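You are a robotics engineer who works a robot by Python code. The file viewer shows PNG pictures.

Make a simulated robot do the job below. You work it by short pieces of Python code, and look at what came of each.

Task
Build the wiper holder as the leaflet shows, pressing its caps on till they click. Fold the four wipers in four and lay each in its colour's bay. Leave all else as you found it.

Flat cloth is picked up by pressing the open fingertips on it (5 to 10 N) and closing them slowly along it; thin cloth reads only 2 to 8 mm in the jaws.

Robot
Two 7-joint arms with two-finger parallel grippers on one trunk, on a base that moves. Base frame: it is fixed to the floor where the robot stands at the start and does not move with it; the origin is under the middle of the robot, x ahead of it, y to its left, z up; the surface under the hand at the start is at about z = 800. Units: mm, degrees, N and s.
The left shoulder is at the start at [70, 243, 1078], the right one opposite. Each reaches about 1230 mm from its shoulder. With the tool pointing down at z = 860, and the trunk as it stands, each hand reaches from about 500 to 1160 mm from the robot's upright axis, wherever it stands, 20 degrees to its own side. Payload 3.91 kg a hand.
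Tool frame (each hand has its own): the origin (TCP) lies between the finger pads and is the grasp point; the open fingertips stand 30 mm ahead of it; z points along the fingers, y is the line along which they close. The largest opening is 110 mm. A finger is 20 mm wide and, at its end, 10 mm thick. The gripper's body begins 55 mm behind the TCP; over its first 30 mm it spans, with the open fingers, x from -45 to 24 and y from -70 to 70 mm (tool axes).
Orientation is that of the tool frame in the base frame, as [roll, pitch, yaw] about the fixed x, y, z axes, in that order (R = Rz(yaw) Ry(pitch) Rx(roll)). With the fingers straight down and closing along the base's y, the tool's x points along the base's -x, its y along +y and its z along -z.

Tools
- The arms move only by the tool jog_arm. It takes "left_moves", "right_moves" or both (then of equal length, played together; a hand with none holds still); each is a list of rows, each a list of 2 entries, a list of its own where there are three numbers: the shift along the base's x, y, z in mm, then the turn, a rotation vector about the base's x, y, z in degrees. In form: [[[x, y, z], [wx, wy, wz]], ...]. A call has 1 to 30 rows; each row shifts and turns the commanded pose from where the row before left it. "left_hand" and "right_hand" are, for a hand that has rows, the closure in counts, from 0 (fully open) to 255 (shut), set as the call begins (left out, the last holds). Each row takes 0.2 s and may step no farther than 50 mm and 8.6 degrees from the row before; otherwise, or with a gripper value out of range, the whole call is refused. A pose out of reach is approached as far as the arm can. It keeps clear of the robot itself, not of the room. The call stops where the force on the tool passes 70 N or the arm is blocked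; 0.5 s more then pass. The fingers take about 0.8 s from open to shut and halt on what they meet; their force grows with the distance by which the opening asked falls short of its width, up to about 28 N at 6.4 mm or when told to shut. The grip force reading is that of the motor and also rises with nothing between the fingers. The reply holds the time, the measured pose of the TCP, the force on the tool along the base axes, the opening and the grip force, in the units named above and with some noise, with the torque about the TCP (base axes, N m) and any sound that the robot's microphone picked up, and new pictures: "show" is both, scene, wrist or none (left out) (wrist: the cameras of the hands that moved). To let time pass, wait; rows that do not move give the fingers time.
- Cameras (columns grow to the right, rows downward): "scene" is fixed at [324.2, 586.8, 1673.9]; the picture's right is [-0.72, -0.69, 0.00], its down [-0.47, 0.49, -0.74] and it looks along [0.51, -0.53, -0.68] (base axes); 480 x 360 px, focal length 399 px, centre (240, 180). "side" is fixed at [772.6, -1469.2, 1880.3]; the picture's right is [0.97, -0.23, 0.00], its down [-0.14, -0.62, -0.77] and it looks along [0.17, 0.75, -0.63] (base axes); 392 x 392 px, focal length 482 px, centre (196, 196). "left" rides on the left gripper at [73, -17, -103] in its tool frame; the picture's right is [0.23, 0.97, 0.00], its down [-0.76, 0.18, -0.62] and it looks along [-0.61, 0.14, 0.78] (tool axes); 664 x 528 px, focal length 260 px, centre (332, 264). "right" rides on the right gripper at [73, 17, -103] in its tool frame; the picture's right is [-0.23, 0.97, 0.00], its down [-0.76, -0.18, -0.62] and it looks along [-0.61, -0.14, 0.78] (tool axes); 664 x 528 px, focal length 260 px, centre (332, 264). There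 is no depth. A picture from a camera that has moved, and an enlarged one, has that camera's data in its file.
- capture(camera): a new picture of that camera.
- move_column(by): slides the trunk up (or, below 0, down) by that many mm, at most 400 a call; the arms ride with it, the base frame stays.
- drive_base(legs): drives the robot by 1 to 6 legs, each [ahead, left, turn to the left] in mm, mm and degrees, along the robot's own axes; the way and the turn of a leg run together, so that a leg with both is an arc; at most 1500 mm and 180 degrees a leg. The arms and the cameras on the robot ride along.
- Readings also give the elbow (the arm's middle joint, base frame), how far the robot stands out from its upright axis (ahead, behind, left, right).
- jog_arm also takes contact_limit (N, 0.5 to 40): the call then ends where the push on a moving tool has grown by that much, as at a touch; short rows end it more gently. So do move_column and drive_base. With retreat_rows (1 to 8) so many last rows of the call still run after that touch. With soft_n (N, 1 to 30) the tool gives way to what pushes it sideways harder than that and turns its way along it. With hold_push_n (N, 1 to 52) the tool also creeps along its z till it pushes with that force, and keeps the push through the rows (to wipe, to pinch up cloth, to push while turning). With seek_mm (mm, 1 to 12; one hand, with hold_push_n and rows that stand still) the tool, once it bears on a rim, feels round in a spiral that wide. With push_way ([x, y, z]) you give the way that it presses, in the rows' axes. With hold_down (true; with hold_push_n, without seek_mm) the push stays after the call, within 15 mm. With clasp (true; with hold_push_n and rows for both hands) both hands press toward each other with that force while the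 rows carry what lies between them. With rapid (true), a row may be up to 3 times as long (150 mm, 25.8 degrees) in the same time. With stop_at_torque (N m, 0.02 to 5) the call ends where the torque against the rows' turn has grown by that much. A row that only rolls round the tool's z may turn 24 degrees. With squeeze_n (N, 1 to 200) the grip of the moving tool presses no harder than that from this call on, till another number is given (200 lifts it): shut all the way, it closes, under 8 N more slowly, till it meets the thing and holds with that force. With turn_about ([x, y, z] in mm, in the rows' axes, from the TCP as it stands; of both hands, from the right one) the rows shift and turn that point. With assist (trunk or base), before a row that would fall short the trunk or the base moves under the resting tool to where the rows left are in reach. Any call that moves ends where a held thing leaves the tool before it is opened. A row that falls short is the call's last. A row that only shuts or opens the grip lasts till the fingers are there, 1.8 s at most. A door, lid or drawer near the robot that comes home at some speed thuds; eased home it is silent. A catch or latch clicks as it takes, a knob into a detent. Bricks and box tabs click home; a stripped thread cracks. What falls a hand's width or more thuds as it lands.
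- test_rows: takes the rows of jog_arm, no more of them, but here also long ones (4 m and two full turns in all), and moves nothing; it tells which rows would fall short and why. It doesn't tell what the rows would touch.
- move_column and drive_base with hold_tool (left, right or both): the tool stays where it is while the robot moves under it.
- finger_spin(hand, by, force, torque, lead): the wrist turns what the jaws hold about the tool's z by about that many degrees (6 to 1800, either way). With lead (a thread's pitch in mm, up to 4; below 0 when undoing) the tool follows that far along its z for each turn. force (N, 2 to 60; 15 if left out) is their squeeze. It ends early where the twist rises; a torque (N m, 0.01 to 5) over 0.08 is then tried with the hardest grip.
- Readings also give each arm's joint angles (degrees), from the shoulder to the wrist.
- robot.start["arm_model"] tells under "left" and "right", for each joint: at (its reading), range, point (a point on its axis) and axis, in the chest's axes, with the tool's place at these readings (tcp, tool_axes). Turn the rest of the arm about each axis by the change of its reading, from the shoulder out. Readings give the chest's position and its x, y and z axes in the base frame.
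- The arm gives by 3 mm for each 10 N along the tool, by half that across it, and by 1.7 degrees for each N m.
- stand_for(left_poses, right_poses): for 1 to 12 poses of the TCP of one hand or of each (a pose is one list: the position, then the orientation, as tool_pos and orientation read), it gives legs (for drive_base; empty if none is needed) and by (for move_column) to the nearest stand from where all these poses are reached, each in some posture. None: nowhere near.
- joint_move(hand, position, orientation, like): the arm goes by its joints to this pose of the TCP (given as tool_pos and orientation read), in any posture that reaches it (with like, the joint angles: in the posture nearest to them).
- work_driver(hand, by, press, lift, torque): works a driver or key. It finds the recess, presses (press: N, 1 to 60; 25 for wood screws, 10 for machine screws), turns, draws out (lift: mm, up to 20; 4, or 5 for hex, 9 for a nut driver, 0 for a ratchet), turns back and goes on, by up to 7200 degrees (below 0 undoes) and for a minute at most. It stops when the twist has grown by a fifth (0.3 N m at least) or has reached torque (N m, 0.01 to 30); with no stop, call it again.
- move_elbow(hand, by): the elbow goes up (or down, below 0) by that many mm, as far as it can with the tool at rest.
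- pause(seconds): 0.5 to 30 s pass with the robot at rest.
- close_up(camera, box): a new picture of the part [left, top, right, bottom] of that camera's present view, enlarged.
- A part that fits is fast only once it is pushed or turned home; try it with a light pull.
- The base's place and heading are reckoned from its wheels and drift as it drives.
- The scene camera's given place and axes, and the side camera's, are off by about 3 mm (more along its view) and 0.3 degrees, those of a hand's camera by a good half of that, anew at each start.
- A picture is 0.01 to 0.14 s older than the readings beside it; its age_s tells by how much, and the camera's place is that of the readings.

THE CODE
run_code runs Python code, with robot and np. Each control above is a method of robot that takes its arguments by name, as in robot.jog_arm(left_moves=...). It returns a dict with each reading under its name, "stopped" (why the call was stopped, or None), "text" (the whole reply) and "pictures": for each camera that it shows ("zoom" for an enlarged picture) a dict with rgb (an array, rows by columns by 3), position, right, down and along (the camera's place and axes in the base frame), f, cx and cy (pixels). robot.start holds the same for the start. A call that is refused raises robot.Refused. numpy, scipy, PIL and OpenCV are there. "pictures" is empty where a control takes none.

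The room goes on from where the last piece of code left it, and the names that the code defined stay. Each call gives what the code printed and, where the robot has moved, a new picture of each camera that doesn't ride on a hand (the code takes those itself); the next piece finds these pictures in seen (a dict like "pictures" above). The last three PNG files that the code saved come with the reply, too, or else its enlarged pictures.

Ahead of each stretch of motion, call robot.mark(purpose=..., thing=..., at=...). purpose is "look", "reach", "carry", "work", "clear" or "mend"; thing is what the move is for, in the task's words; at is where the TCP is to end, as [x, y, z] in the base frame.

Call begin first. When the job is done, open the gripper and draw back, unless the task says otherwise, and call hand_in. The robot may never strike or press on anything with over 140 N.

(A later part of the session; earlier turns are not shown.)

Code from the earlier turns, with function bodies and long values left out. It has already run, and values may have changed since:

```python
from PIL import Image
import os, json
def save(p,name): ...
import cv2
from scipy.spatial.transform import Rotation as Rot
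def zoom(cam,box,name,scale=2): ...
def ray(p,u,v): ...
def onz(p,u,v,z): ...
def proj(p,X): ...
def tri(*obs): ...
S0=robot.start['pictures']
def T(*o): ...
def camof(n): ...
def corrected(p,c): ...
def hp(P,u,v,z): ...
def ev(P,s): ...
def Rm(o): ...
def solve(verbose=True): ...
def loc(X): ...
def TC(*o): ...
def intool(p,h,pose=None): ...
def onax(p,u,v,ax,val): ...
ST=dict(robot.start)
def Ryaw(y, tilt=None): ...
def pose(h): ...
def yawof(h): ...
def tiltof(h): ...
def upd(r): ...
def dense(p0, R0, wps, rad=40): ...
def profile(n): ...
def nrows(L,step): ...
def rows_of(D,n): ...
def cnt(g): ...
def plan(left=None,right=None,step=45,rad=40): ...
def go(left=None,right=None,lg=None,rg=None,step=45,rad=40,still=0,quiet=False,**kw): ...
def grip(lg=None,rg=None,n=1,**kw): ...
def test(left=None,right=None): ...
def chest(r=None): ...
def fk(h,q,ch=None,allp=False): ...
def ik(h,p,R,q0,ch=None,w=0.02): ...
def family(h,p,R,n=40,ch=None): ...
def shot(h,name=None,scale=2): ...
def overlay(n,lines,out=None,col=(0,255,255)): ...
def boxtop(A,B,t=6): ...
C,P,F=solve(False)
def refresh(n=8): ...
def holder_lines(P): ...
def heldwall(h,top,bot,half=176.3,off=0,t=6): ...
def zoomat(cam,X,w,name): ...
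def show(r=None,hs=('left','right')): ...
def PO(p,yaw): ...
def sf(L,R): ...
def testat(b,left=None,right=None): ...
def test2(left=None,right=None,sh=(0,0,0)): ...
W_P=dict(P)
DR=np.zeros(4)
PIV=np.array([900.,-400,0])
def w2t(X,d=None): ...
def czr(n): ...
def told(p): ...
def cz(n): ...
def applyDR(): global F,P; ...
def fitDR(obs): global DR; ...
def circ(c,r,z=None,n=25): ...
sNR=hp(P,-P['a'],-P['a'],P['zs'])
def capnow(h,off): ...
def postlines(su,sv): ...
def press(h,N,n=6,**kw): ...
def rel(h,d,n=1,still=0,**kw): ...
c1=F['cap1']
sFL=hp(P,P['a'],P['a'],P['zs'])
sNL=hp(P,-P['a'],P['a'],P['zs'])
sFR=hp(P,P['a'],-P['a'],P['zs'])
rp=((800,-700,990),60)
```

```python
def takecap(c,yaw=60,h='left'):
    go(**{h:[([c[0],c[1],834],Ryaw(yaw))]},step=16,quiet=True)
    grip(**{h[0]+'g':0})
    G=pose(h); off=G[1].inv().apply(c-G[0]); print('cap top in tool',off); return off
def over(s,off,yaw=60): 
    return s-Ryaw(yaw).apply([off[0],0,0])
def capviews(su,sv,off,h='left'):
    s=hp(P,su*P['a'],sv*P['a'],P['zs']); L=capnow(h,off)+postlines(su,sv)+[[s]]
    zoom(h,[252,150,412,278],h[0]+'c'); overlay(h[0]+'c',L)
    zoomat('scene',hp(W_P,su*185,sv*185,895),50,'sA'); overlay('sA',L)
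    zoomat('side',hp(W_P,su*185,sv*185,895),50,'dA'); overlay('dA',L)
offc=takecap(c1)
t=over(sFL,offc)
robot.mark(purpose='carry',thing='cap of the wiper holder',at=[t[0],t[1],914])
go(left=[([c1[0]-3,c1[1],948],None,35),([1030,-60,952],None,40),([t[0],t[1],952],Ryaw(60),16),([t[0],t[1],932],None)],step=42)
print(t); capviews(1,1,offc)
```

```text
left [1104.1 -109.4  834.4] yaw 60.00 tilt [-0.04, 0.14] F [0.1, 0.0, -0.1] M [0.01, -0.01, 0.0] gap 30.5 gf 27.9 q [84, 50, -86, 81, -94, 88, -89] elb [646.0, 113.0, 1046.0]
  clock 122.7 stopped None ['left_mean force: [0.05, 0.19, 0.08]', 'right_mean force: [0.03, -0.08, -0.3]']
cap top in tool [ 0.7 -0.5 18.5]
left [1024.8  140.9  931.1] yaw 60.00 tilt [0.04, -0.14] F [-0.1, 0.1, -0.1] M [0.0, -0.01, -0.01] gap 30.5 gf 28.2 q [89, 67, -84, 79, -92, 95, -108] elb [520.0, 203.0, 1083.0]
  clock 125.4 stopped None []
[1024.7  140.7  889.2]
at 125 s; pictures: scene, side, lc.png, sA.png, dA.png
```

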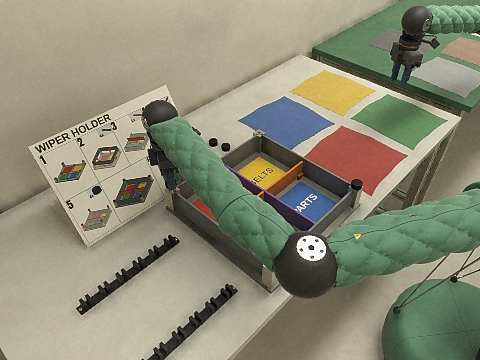

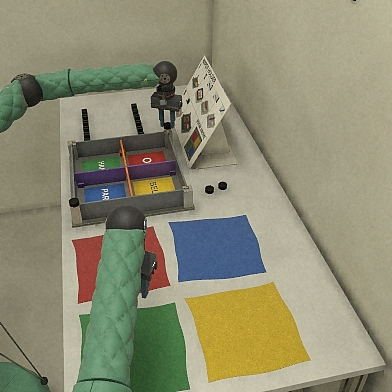

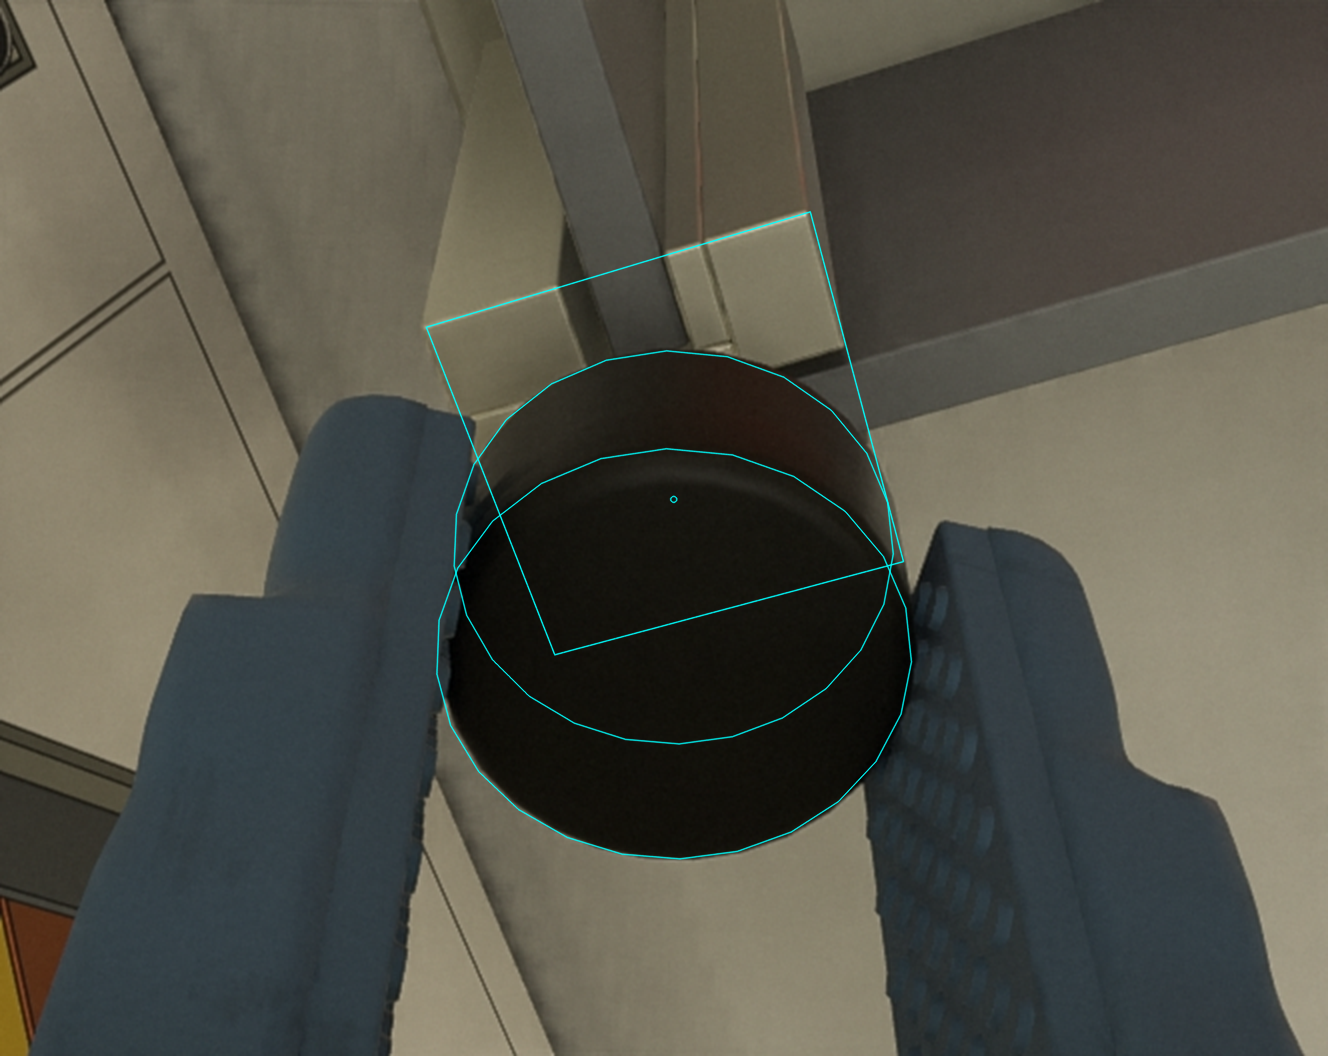

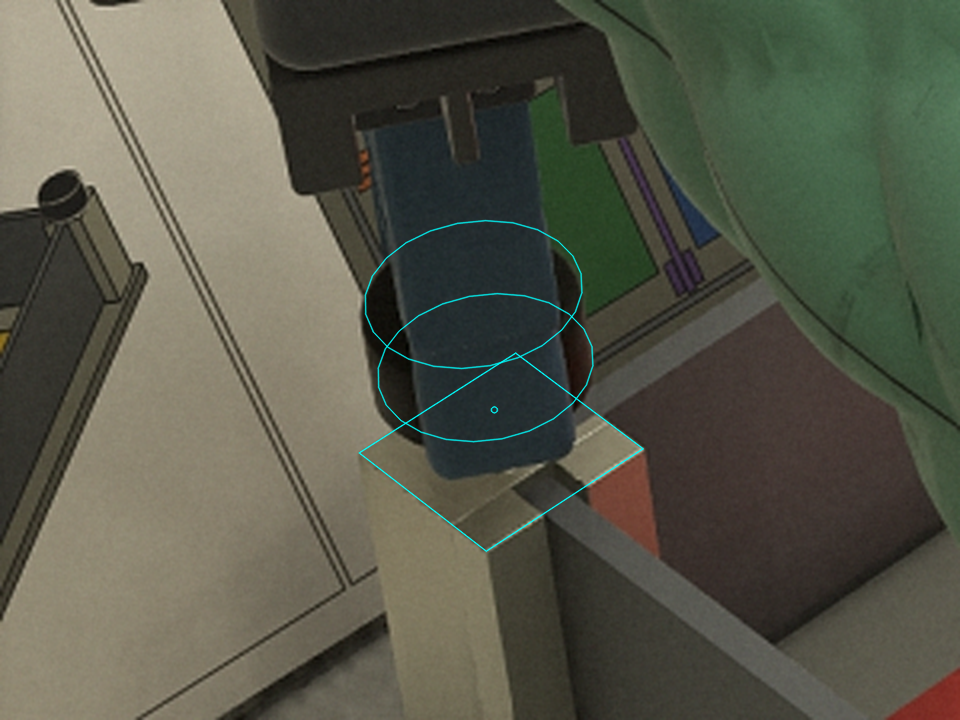

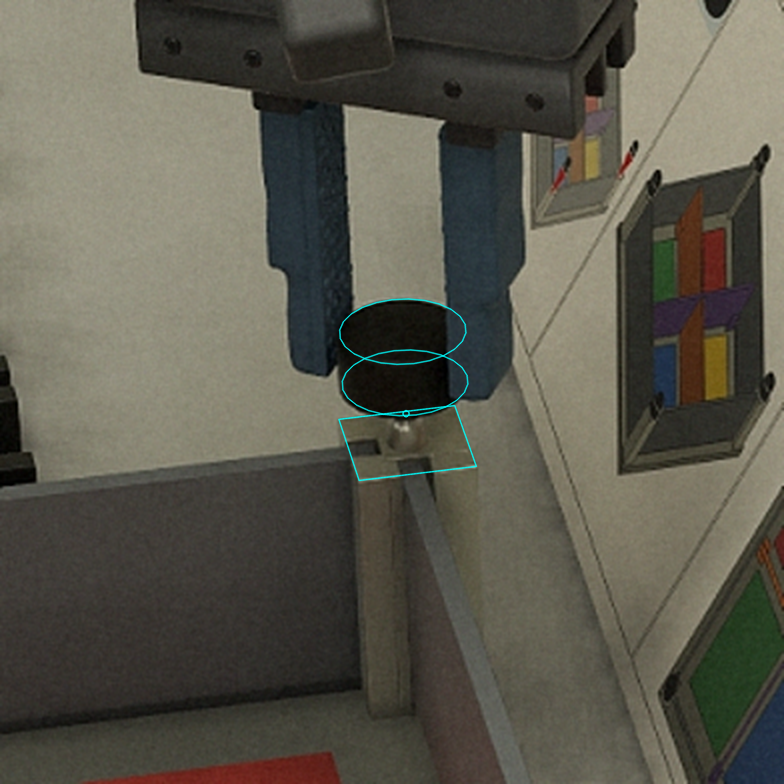

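```python
def setcap(t,yaw=60,h='left'):
    robot.mark(purpose='work',thing='cap of the wiper holder',at=[t[0],t[1],914.3])
    r=go(**{h:[([t[0],t[1],928],Ryaw(yaw),1),([t[0],t[1],911],None)]},step=4,contact_limit=8)
    z=ST[h+'_tool_pos'][2]
    if not 914<z<919.5: print('unexpected height'); return False
    r=press(h,32,5)
    if 'snap' not in r['text'] and 'click' not in r['text']: print('no snap'); return False
    Fz=ST[h+'_wrist_force']
    r=rel(h,[Fz[0]*0.12,Fz[1]*0.12,(Fz[2]+4.5)/3.0],4)
    return True
ok=setcap(t)
```

```text
left [1024.7  139.9  916.6] yaw 60.00 tilt [0.04, -0.14] F [1.0, 0.3, 1.1] M [-0.04, -0.02, 0.0] gap 30.5 gf 28.1 q [88, 67, -84, 79, -92, 94, -108] elb [520.0, 204.0, 1078.0]
  clock 127.2 stopped stopped in row 6 (left hand): the force on the tool changed by as much as was asked; the commanded pose now lies on the row's line, as far along as the tool got ["stopped in row 6 (left hand): the force on the tool changed by as much as was asked; the commanded pose now lies on the row's line, as far along as the tool got"]
left [1025.1  139.8  911.5] yaw 60.10 tilt [0.07, -0.27] F [-0.9, 0.0, 26.6] M [-0.03, 0.05, 0.02] gap 30.8 gf 27.6 q [88, 67, -84, 78, -92, 93, -108] elb [521.0, 203.0, 1075.0]
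  clock 128.5 stopped None ['left_mean force: [0.55, 0.34, 19.72]', 'right_mean force: [0.05, -0.07, -0.29]', 'heard: snap']
left [1025.1  139.8  911.5] yaw 60.10 tilt [-0.1, -0.17] F [-1.4, -3.0, 5.8] M [-0.06, -0.06, 0.06] gap 30.5 gf 27.9 q [88, 67, -83, 79, -92, 94, -108] elb [520.0, 203.0, 1075.0]
  clock 129.4 stopped None []
at 129 s; pictures: scene, side
```

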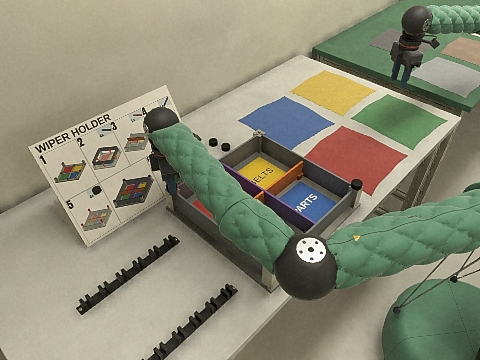

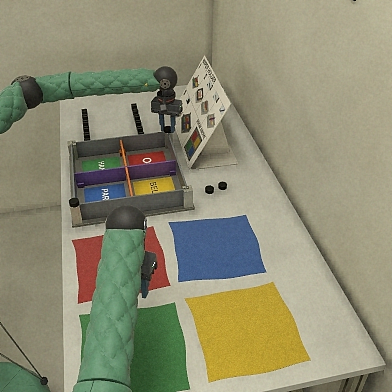

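```python
r=rel('left',[-0.2,-0.5,4.2],2)
zoomat('side',hp(W_P,185,185,890),50,'dA'); overlay('dA',[circ(sFL,15.6,895.6),circ(sFL,15.6,881)])
zoomat('scene',hp(W_P,-185,-185,890),50,'sA'); overlay('sA',[circ(sNR,15.6,895.6),circ(sNR,15.6,881)])
```

```text
left [1025.1  139.8  911.5] yaw 60.00 tilt [-0.15, -0.26] F [0.2, -1.0, -2.0] M [-0.11, -0.09, 0.0] gap 30.5 gf 27.5 q [88, 67, -83, 79, -92, 94, -108] elb [519.0, 204.0, 1075.0]
  clock 130.1 stopped None []
at 130 s; pictures: scene, side, dA.png, sA.png
```

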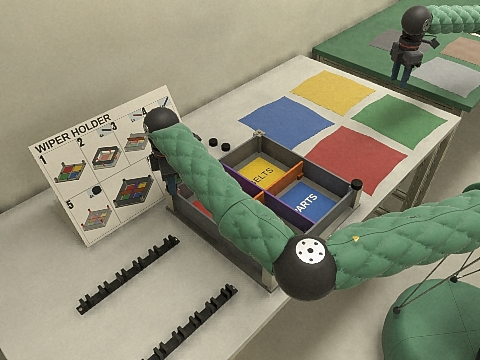

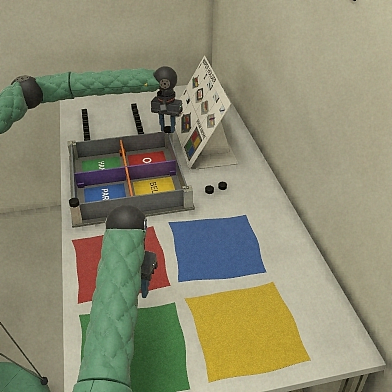

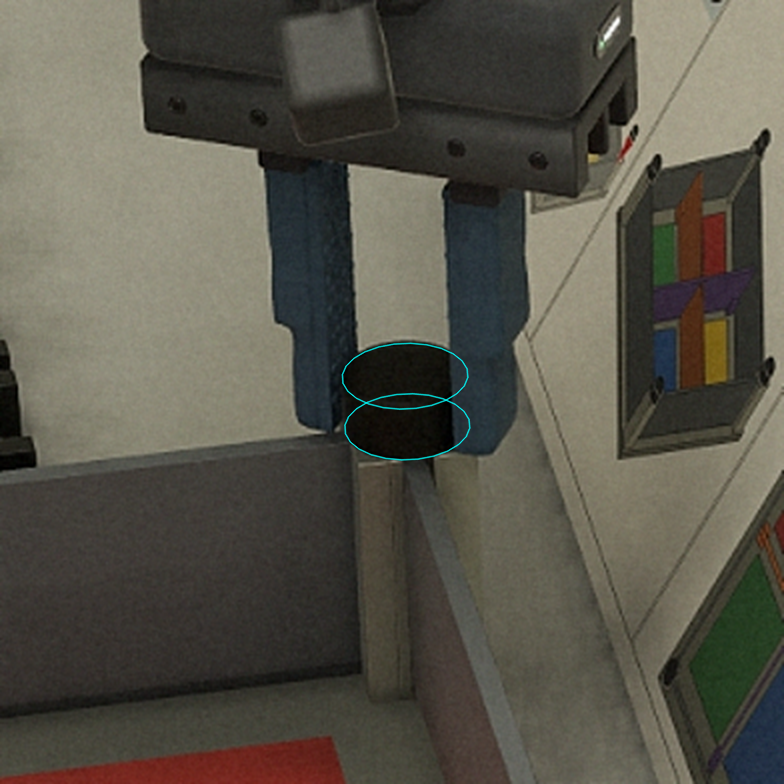

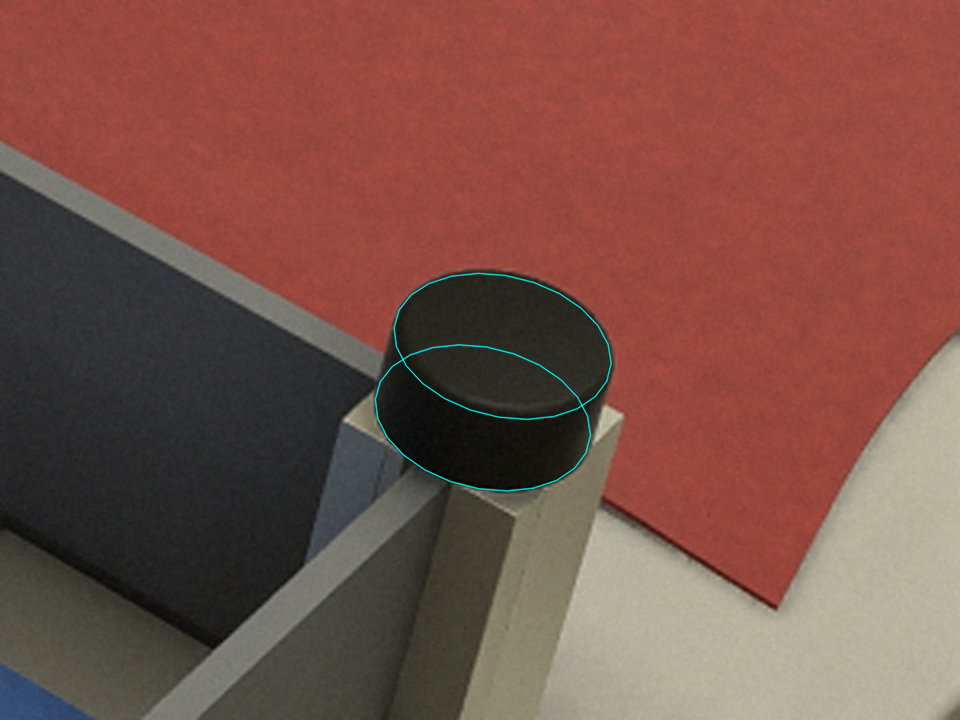

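```python
robot.mark(purpose='clear',thing='cap of the wiper holder',at=[1025,140,955])
grip(lg=46)
c3=F['cap3']+[0,-0.3,0]
robot.mark(purpose='reach',thing='cap of the wiper holder',at=[c3[0],c3[1],834])
go(left=[([1025,139,958],None,20),([1040,-70,955],None,50),([c3[0],c3[1],935],Ryaw(60),30),([c3[0],c3[1],868],None)])
offc=takecap(c3)
t=over(sNL,offc)
robot.mark(purpose='carry',thing='cap of the wiper holder',at=[t[0],t[1],914])
go(left=[([c3[0]-3,c3[1],950],None,40),([t[0],t[1],954],Ryaw(60),16),([t[0],t[1],932],None)],step=44)
print(t); capviews(-1,1,offc)
```

```text
left [1024.4  140.3  913.3] yaw 60.00 tilt [-0.19, -0.12] F [0.1, 0.5, -0.1] M [-0.07, 0.01, -0.01] gap 46.5 gf 0.1 q [88, 67, -83, 79, -92, 94, -108] elb [519.0, 204.0, 1076.0]
  clock 130.9 stopped None ['left_mean force: [0.43, 0.17, -1.06]', 'right_mean force: [0.04, 0.01, -0.26]']
left [1170.4 -150.9  869. ] yaw 60.10 tilt [0.22, -0.01] F [0.0, 0.4, 0.1] M [-0.05, 0.01, 0.01] gap 46.5 gf 0.1 q [86, 42, -84, 70, -95, 92, -92] elb [702.1, 52.0, 1056.0]
  clock 134.5 stopped None []
left [1169.1 -150.5  834.2] yaw 60.00 tilt [0.19, 0.12] F [-0.1, 0.4, 0.0] M [-0.05, -0.03, 0.0] gap 30.7 gf 28.0 q [84, 41, -84, 70, -95, 89, -92] elb [701.0, 51.0, 1040.0]
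  clock 136.7 stopped None ['left_mean force: [0.0, 0.36, 0.11]', 'right_mean force: [0.18, 0.01, -0.09]']
cap top in tool [ 0.  -1.1 18.1]
left [655.3 136.8 932.1] yaw 60.00 tilt [-0.12, 0.19] F [0.1, 0.5, 0.0] M [-0.06, 0.02, 0.0] gap 30.7 gf 27.5 q [86, 106, -81, 123, -86, 94, -102] elb [164.0, 251.0, 1090.0]
  clock 141.5 stopped None []
[654.9 138.2 889.2]
at 142 s; pictures: scene, side, lc.png, sA.png, dA.png
```

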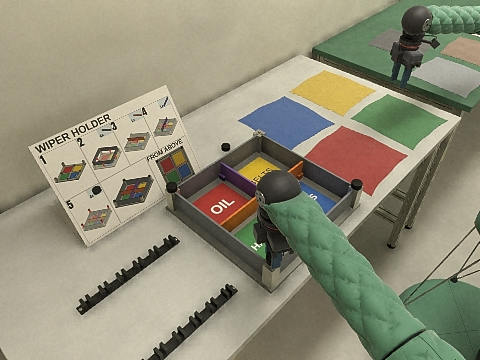

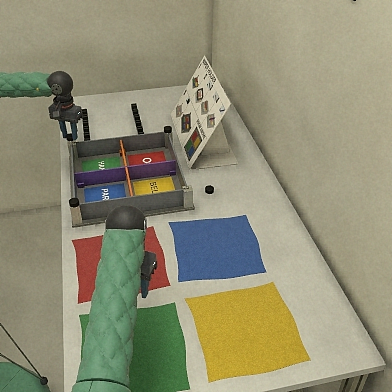

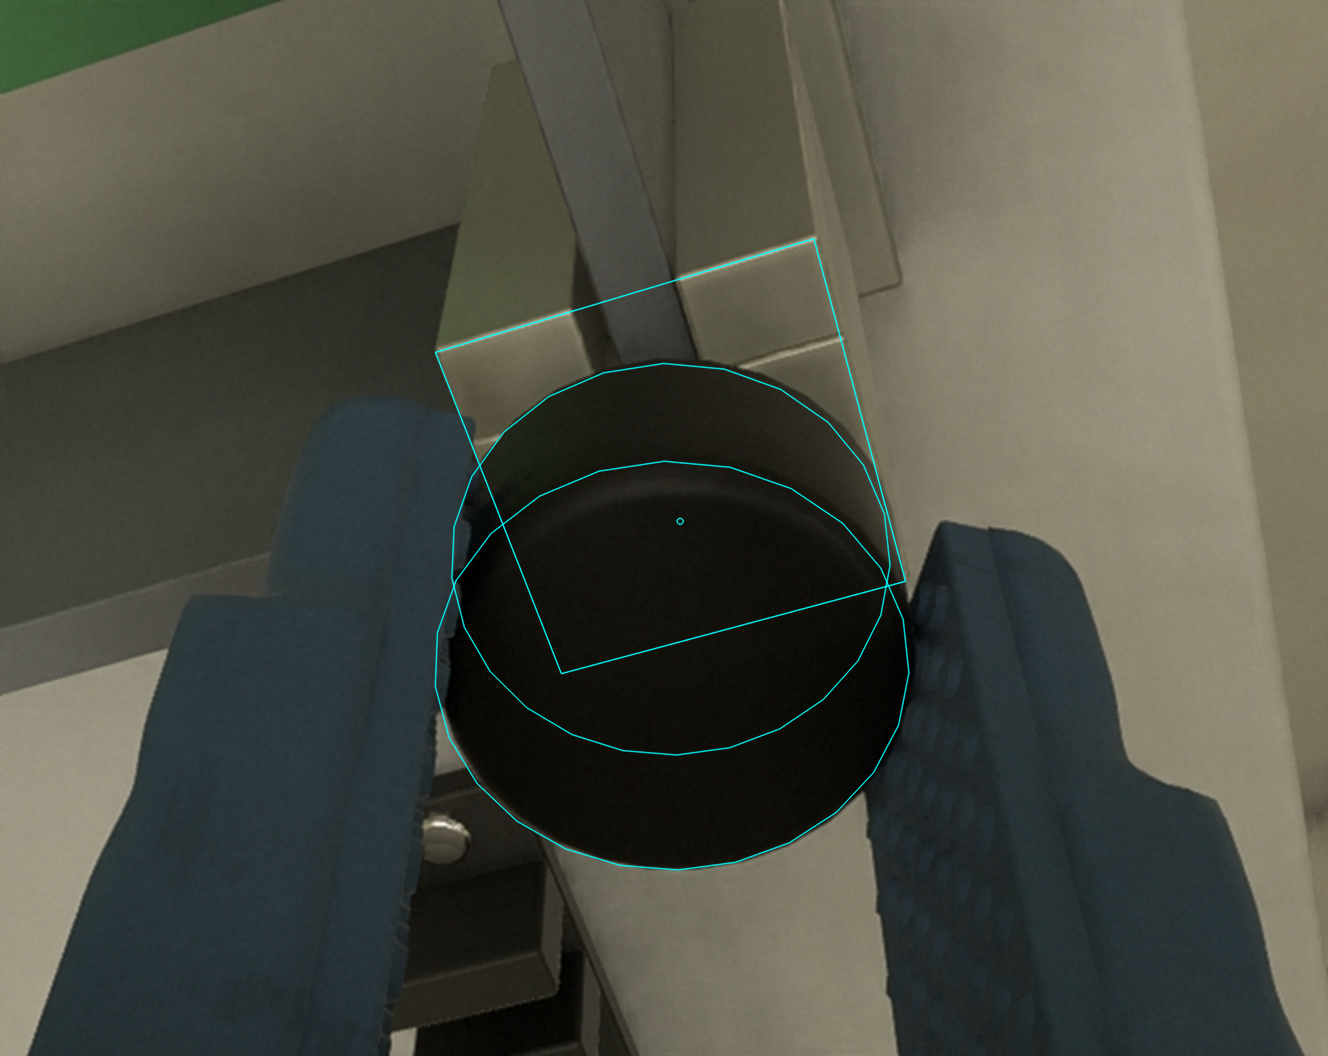

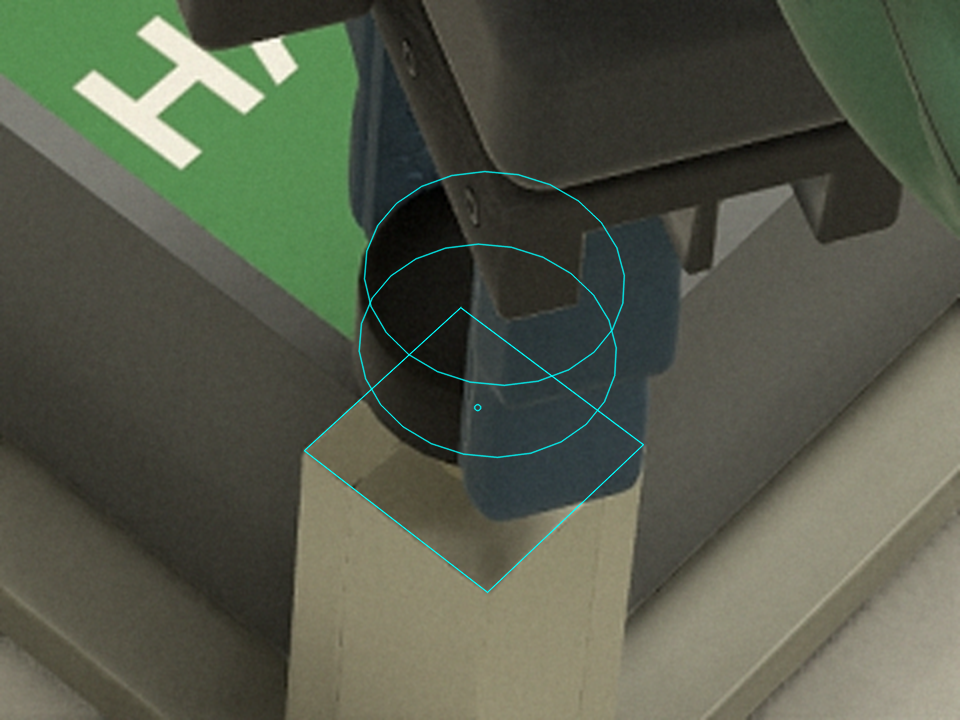

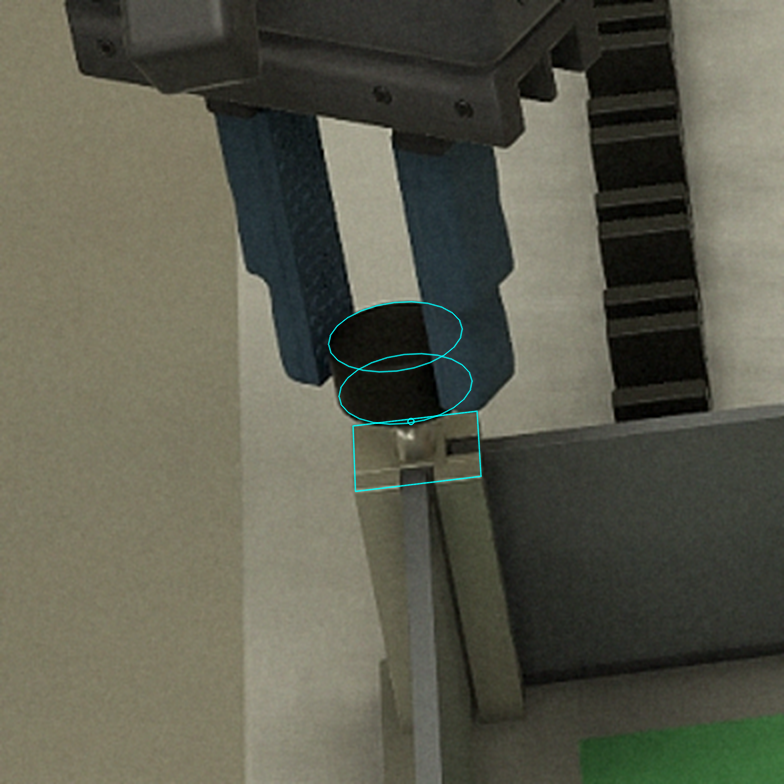

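```python
def setcap(t,yaw=60,h='left'):
    robot.mark(purpose='work',thing='cap of the wiper holder',at=[t[0],t[1],914.3])
    r=go(**{h:[([t[0],t[1],928],Ryaw(yaw),1),([t[0],t[1],911],None)]},step=4,contact_limit=8)
    z=ST[h+'_tool_pos'][2]
    if not 914<z<919.5: print('unexpected height'); return False
    r=press(h,30,5)
    if 'snap' not in r['text'] and 'click' not in r['text']: print('no snap'); return False
    Fz=ST[h+'_wrist_force']
    r=rel(h,[Fz[0]*0.12,Fz[1]*0.12,(Fz[2]+4.0)/2.4],4)
    return True
ok=setcap(t+[0,-0.2,0])
```

```text
left [655.3 137.9 916. ] yaw 60.00 tilt [0.09, -0.05] F [-0.9, -0.4, 3.5] M [-0.08, 0.06, 0.0] gap 30.7 gf 27.4 q [85, 106, -82, 123, -88, 92, -102] elb [162.0, 250.0, 1092.0]
  clock 143.5 stopped stopped in row 7 (left hand): the force on the tool changed by as much as was asked; the commanded pose now lies on the row's line, as far along as the tool got ["stopped in row 7 (left hand): the force on the tool changed by as much as was asked; the commanded pose now lies on the row's line, as far along as the tool got"]
left [654.9 137.4 913.4] yaw 60.10 tilt [0.35, -0.2] F [-3.1, 0.2, 27.4] M [0.0, 0.05, 0.06] gap 30.7 gf 27.9 q [85, 106, -82, 123, -88, 91, -102] elb [162.0, 250.0, 1093.0]
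  clock 144.7 stopped None ['left_mean force: [-2.22, 0.1, 20.43]', 'right_mean force: [0.14, -0.23, -0.16]', 'heard: snap']
left [655.  137.5 913.3] yaw 60.10 tilt [0.09, -0.05] F [-2.2, -2.5, -4.1] M [-0.03, -0.06, 0.04] gap 30.5 gf 27.7 q [84, 106, -82, 124, -88, 91, -102] elb [162.0, 250.0, 1093.0]
  clock 145.7 stopped None []
at 146 s; pictures: scene, side
```

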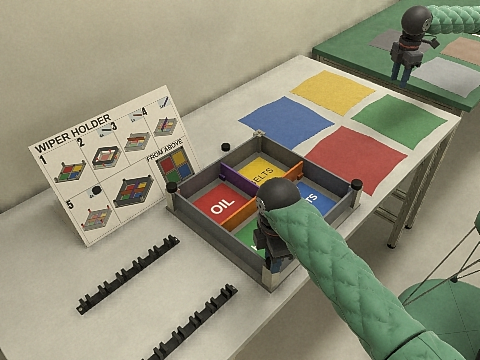

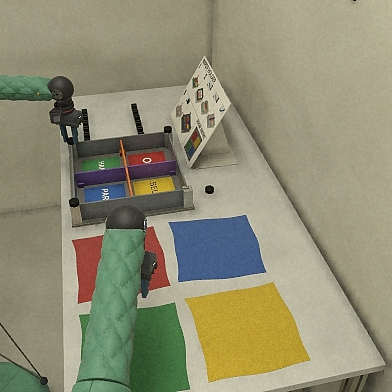

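```python
robot.mark(purpose='clear',thing='cap of the wiper holder',at=[655,137.5,955])
grip(lg=46)
c2=F['cap2']+[0,-0.3,0]
robot.mark(purpose='reach',thing='cap of the wiper holder',at=[c2[0],c2[1],834])
go(left=[([655,137.5,960],None,22),([c2[0],c2[1],950],Ryaw(60),35),([c2[0],c2[1],868],None)])
offc=takecap(c2)
t=over(sFR,offc)
robot.mark(purpose='carry',thing='cap of the wiper holder',at=[t[0],t[1],914])
go(left=[([c2[0]-3,c2[1],950],None,35),([t[0],t[1],952],Ryaw(60),16),([t[0],t[1],932],None)],step=40)
print(t); capviews(1,-1,offc)
```

```text
left [654.9 137.7 913.7] yaw 60.10 tilt [0.12, -0.19] F [0.2, 0.4, 0.1] M [-0.06, 0.01, -0.01] gap 46.5 gf 0.1 q [84, 106, -82, 124, -88, 91, -102] elb [161.0, 250.0, 1094.0]
  clock 147.2 stopped None ['left_mean force: [0.7, 0.8, -0.2]', 'right_mean force: [0.09, -0.08, -0.25]']
left [1118.2 -161.7  870. ] yaw 60.10 tilt [-0.27, -0.07] F [0.1, 0.5, -0.2] M [-0.05, 0.02, 0.0] gap 46.5 gf 0.1 q [84, 46, -81, 81, -95, 93, -86] elb [673.0, 86.0, 1041.0]
  clock 151.6 stopped None []
left [1119.6 -163.1  834.2] yaw 59.80 tilt [0.01, 0.22] F [-0.5, 0.4, 1.6] M [-0.04, -0.02, 0.01] gap 30.7 gf 28.6 q [82, 46, -82, 80, -96, 91, -87] elb [674.0, 82.0, 1026.0]
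  clock 153.6 stopped None ['left_mean force: [-0.12, 0.48, 0.48]', 'right_mean force: [0.31, -0.26, -0.2]']
cap top in tool [ 0.1  0.6 18.2]
left [1026.1 -229.4  931.6] yaw 59.80 tilt [0.14, 0.04] F [0.0, 0.5, 0.0] M [-0.05, -0.01, 0.0] gap 30.7 gf 28.3 q [87, 49, -80, 97, -92, 98, -73] elb [653.0, 108.0, 1061.0]
  clock 155.6 stopped None []
[1026.3 -229.4  889.2]
at 156 s; pictures: scene, side, lc.png, sA.png, dA.png
```

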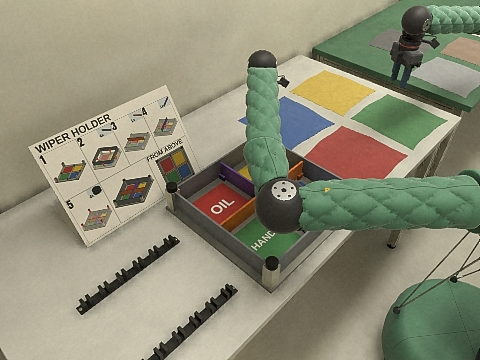

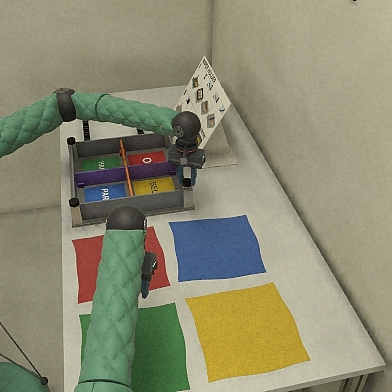

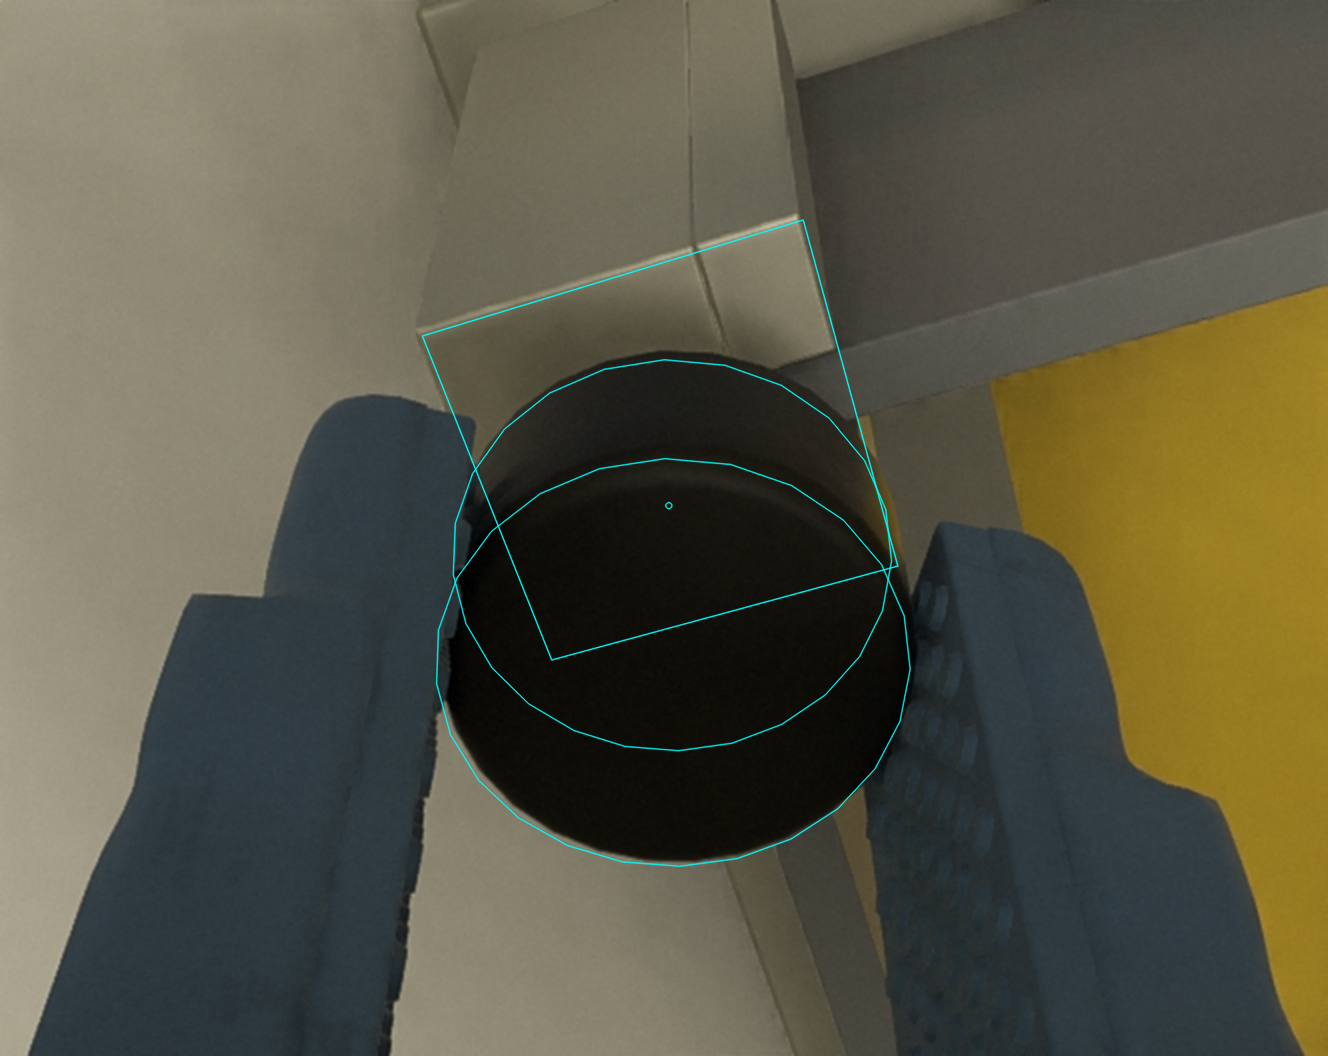

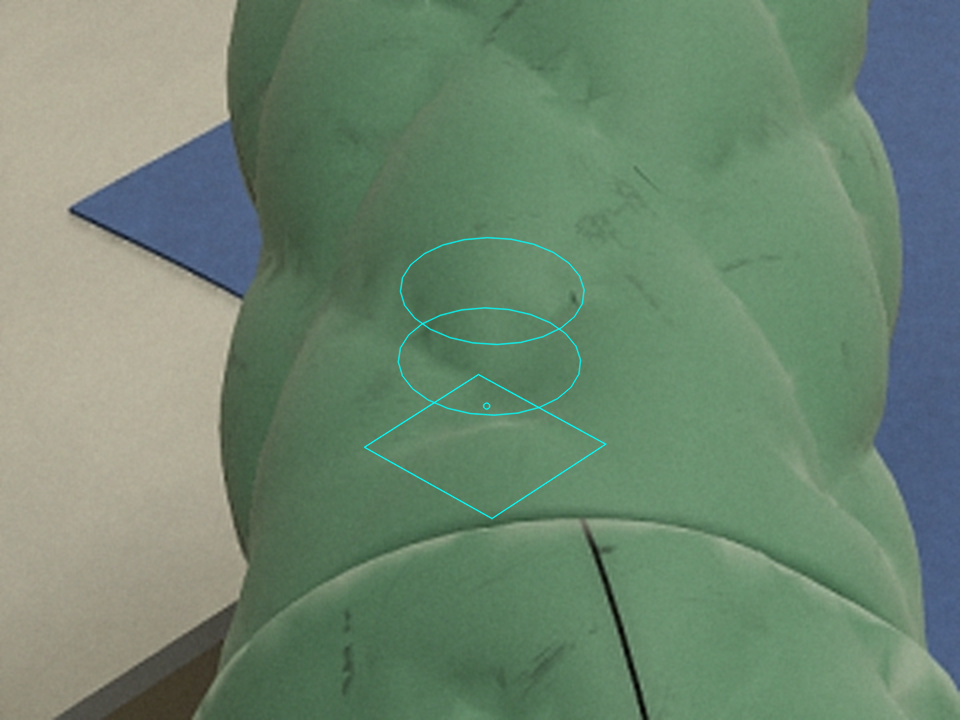

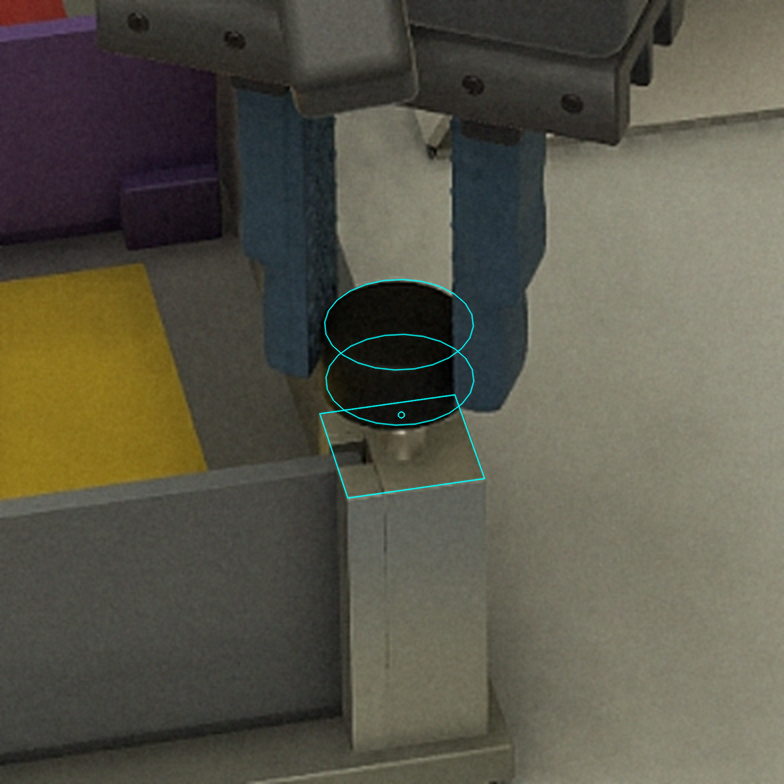

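```python
ok=setcap(t+[0.3,0,0])
```

```text
left [1026.7 -230.4  916.5] yaw 60.30 tilt [-0.15, -0.26] F [0.1, 0.1, 2.2] M [-0.05, -0.05, 0.0] gap 30.7 gf 27.4 q [86, 50, -80, 97, -92, 96, -72] elb [652.0, 109.0, 1053.0]
  clock 157.6 stopped stopped in row 7 (left hand): the force on the tool changed by as much as was asked; the commanded pose now lies on the row's line, as far along as the tool got ["stopped in row 7 (left hand): the force on the tool changed by as much as was asked; the commanded pose now lies on the row's line, as far along as the tool got"]
left [1026.7 -230.2  912.5] yaw 60.40 tilt [-0.07, -0.53] F [-1.3, 2.1, 25.7] M [0.05, 0.08, 0.05] gap 30.7 gf 27.4 q [85, 49, -80, 97, -93, 96, -73] elb [652.0, 108.0, 1051.0]
  clock 158.9 stopped None ['left_mean force: [0.36, 0.88, 19.51]', 'right_mean force: [0.27, -0.12, -0.27]', 'heard: snap']
left [1026.8 -230.2  912.5] yaw 60.30 tilt [-0.2, -0.35] F [-3.7, -2.0, -0.9] M [-0.11, -0.06, 0.05] gap 30.5 gf 28.3 q [85, 50, -80, 97, -93, 96, -73] elb [652.0, 109.0, 1051.0]
  clock 159.9 stopped None []
at 160 s; pictures: scene, side
```

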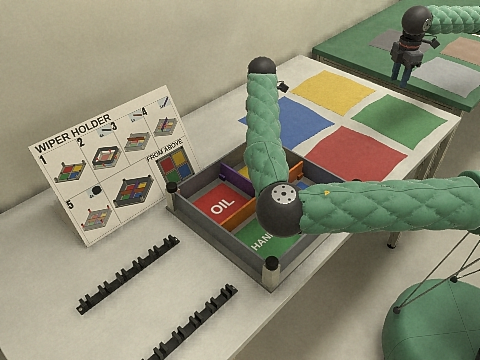

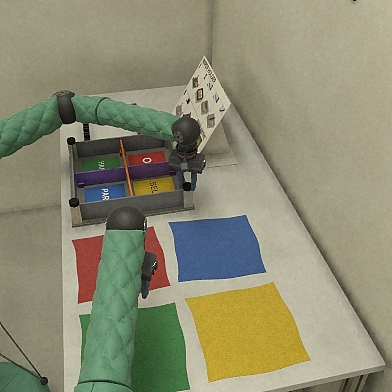

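```python
r=rel('left',[-0.5,-0.3,1.4],1)
robot.mark(purpose='clear',thing='cap of the wiper holder',at=[1027,-230,955])
grip(lg=42)
def ortho(p,xr,yr,z=802.5,res=0.5):
    # top view: up = +x, left = +y
    xs=np.arange(xr[1],xr[0],-res); ys=np.arange(yr[1],yr[0],-res)
    X,Y=np.meshgrid(xs,ys,indexing='ij'); uv=proj(p,np.stack([X,Y,np.full_like(X,z)],-1))
    im=cv2.remap(np.ascontiguousarray(p['rgb']),(uv[...,0]-0.5).astype(np.float32),(uv[...,1]-0.5).astype(np.float32),cv2.INTER_LINEAR)
    return im,xs,ys
def gridded(im,xs,ys,step=50,marks=()):
    im=im.copy(); res=xs[0]-xs[1]; ov=im.copy()
    for x in np.arange(np.ceil(xs[-1]/step)*step,xs[0],step):
        v=int(round((xs[0]-x)/res)); cv2.line(ov,(0,v),(im.shape[1],v),(255,255,255),1)
    for y in np.arange(np.ceil(ys[-1]/step)*step,ys[0],step):
        u=int(round((ys[0]-y)/res)); cv2.line(ov,(u,0),(u,im.shape[0]),(255,255,255),1)
    im=cv2.addWeighted(im,0.75,ov,0.25,0)
    for x in np.arange(np.ceil(xs[-1]/step)*step,xs[0],step):
        cv2.putText(im,'%d'%x,(2,int((xs[0]-x)/res)-2),0,0.45,(0,255,255),1,cv2.LINE_AA)
    for y in np.arange(np.ceil(ys[-1]/step)*step,ys[0],step):
        cv2.putText(im,'%d'%y,(int((ys[0]-y)/res)+2,12),0,0.45,(0,255,255),1,cv2.LINE_AA)
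    for m in marks: cv2.circle(im,(int((ys[0]-m[1])/res),int((xs[0]-m[0])/res)),4,(255,0,255),1,cv2.LINE_AA)
    return im
def t2w(X): return Rot.from_euler('z',-DR[2],degrees=True).apply(np.asarray(X,float)-PIV-[DR[0],DR[1],DR[3]])+PIV
def zoomreg(cam,xr,yr,name,zr=(802,)):
    p=told(corrected(S0[cam],C[cam])); H,W=S0[cam]['rgb'].shape[:2]
    uv=proj(p,[[x,y,z] for x in xr for y in yr for z in zr]); lo=np.maximum(uv.min(0),0); hi=np.minimum(uv.max(0),[W,H])
    z=zoom(cam,[int(lo[0]),int(lo[1]),int(np.ceil(hi[0])),int(np.ceil(hi[1]))],name); z['cam']=cam; return cz(name)
def topview(cam,xr,yr,name,z=802.5,res=0.5,marks=()):
    if cam in('scene','side'): p=zoomreg(cam,xr,yr,name+'_raw'); os.remove(name+'_raw.png')
    else: shot(cam,name+'_raw'); p=cz(name+'_raw'); os.remove(name+'_raw.png')
    im,xs,ys=ortho(p,xr,yr,z,res); Image.fromarray(gridded(im,xs,ys,marks=marks)).save(name+'.png'); return im,xs,ys
OB=topview('side',(900,1240),(-620,-260),'tb',marks=[F[k] for k in F if k.startswith('c_')])
OY=topview('side',(900,1240),(-920,-580),'ty',marks=[F[k] for k in F if k.startswith('c_')])
print({k:F[k] for k in F if k.startswith('c_')})
```

```text
left [1026.7 -230.2  912.5] yaw 60.30 tilt [-0.25, -0.43] F [0.9, -0.4, -3.2] M [-0.09, -0.09, 0.02] gap 30.5 gf 27.8 q [85, 50, -80, 97, -93, 96, -72] elb [651.0, 109.0, 1051.0]
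  clock 160.2 stopped None []
left [1026.5 -229.8  914.2] yaw 60.30 tilt [-0.0, -0.0] F [-0.1, 0.4, -0.1] M [-0.06, -0.02, 0.01] gap 41.4 gf 0.1 q [85, 49, -80, 97, -93, 97, -72] elb [652.0, 108.0, 1052.0]
  clock 161.0 stopped None ['left_mean force: [-0.06, -0.19, -1.53]', 'right_mean force: [0.5, -0.19, -0.18]']
{'c_red_FR': array([ 906.4, -560. ,  801.6]), 'c_red_NR': array([ 645.1, -568.2,  801.9]), 'c_red_FL': array([ 895. , -301.8,  801.9]), 'c_red_NL': array([ 632.9, -308.4,  801.9]), 'c_green_NL': array([ 647. , -607.3,  801.9]), 'c_green_NR': array([ 635.4, -866.3,  801.9]), 'c_green_FL': array([ 907.6, -622.9,  802.2]), 'c_green_FR': array([ 896.4, -881.3,  801.9]), 'c_blue_NR': array([ 930.5, -552.5,  801.9]), 'c_blue_NL': array([ 946.8, -294.5,  801.9]), 'c_blue_FL': array([1208.3, -314.3,  801.9]), 'c_blue_FR': array([1191.2, -572.1,  801.9]), 'c_yellow_NL': array([ 936.6, -614.4,  802. ]), 'c_yellow_NR': array([ 943.1, -873.1,  801.9]), 'c_yellow_FR': array([1205.3, -869.8,  801.9]), 'c_yellow_FL': array([1198.9, -612.4,  802.2])}
at 161 s; pictures: scene, side, tb.png, ty.png
```

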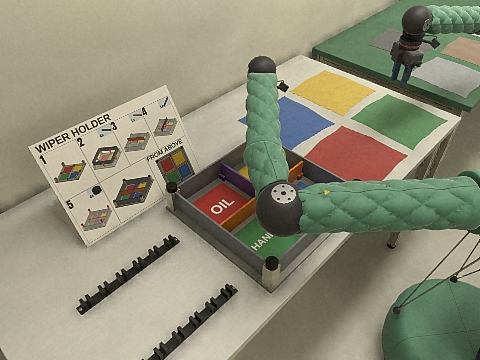

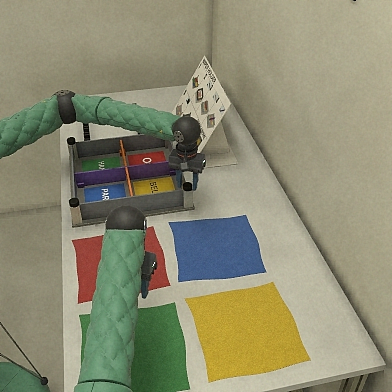

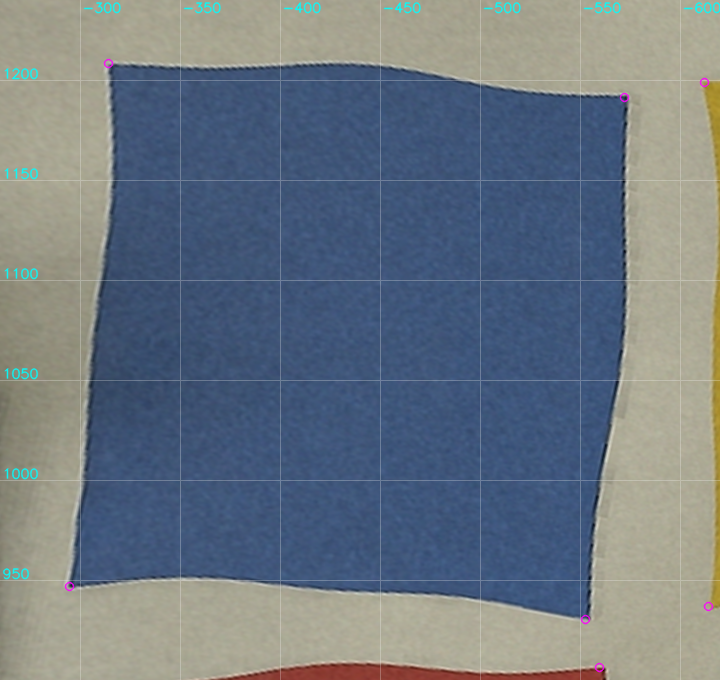

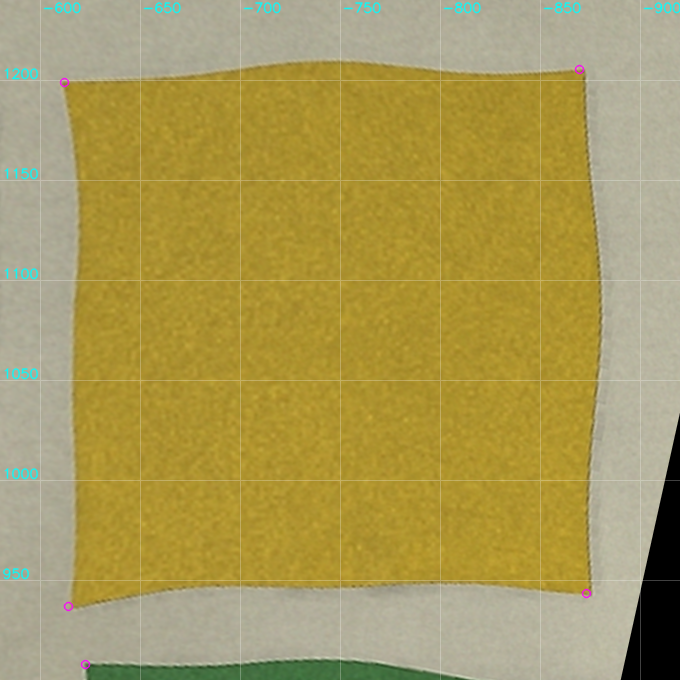

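```python
pL=np.array([1078.8,-349]); pR=np.array([1065.3,-529]); yw=86
test2([((1027,-232,955),60),((*pL,900),yw),((*pL,833),yw),((pL[0]+70,pL[1]-5,975),yw),((pL[0]-90,pL[1]+6,838),yw)],[((850,-670,985),60),((*pR,900),yw),((*pR,833),yw),((pR[0]+70,pR[1]-5,975),yw),((pR[0]-90,pR[1]+6,838),yw)])
robot.mark(purpose='reach',thing='blue wiper',at=[*pL,833])
go(left=[([1027,-231,960],None,22),([pL[0]-5,pL[1]+15,945],Ryaw(yw),35),([*pL,840],None)],right=[([pR[0]-20,pR[1]-20,930],Ryaw(yw),60),([*pR,840],None)],lg=40,rg=40)
shot('left','lcl'); shot('right','rcl')
```

```text
every row is in reach
left [1079.  -349.5  839.3] yaw 85.70 tilt [-0.11, -0.09] F [0.0, 0.6, 0.1] M [-0.07, -0.02, 0.01] gap 41.4 gf 0.1 q [82, 37, -81, 89, -97, 93, -43] elb [725.0, 15.0, 1015.0]
right [1065.4 -530.3  839.5] yaw 85.80 tilt [0.09, -0.11] F [0.4, -0.3, -0.2] M [0.04, 0.05, 0.0] gap 40.5 gf 0.1 q [83, 24, -84, 86, 83, -92, -24] elb [781.0, -952.0, 1021.0]
  clock 164.1 stopped None []
at 164 s; pictures: scene, side, lcl.png, rcl.png
```

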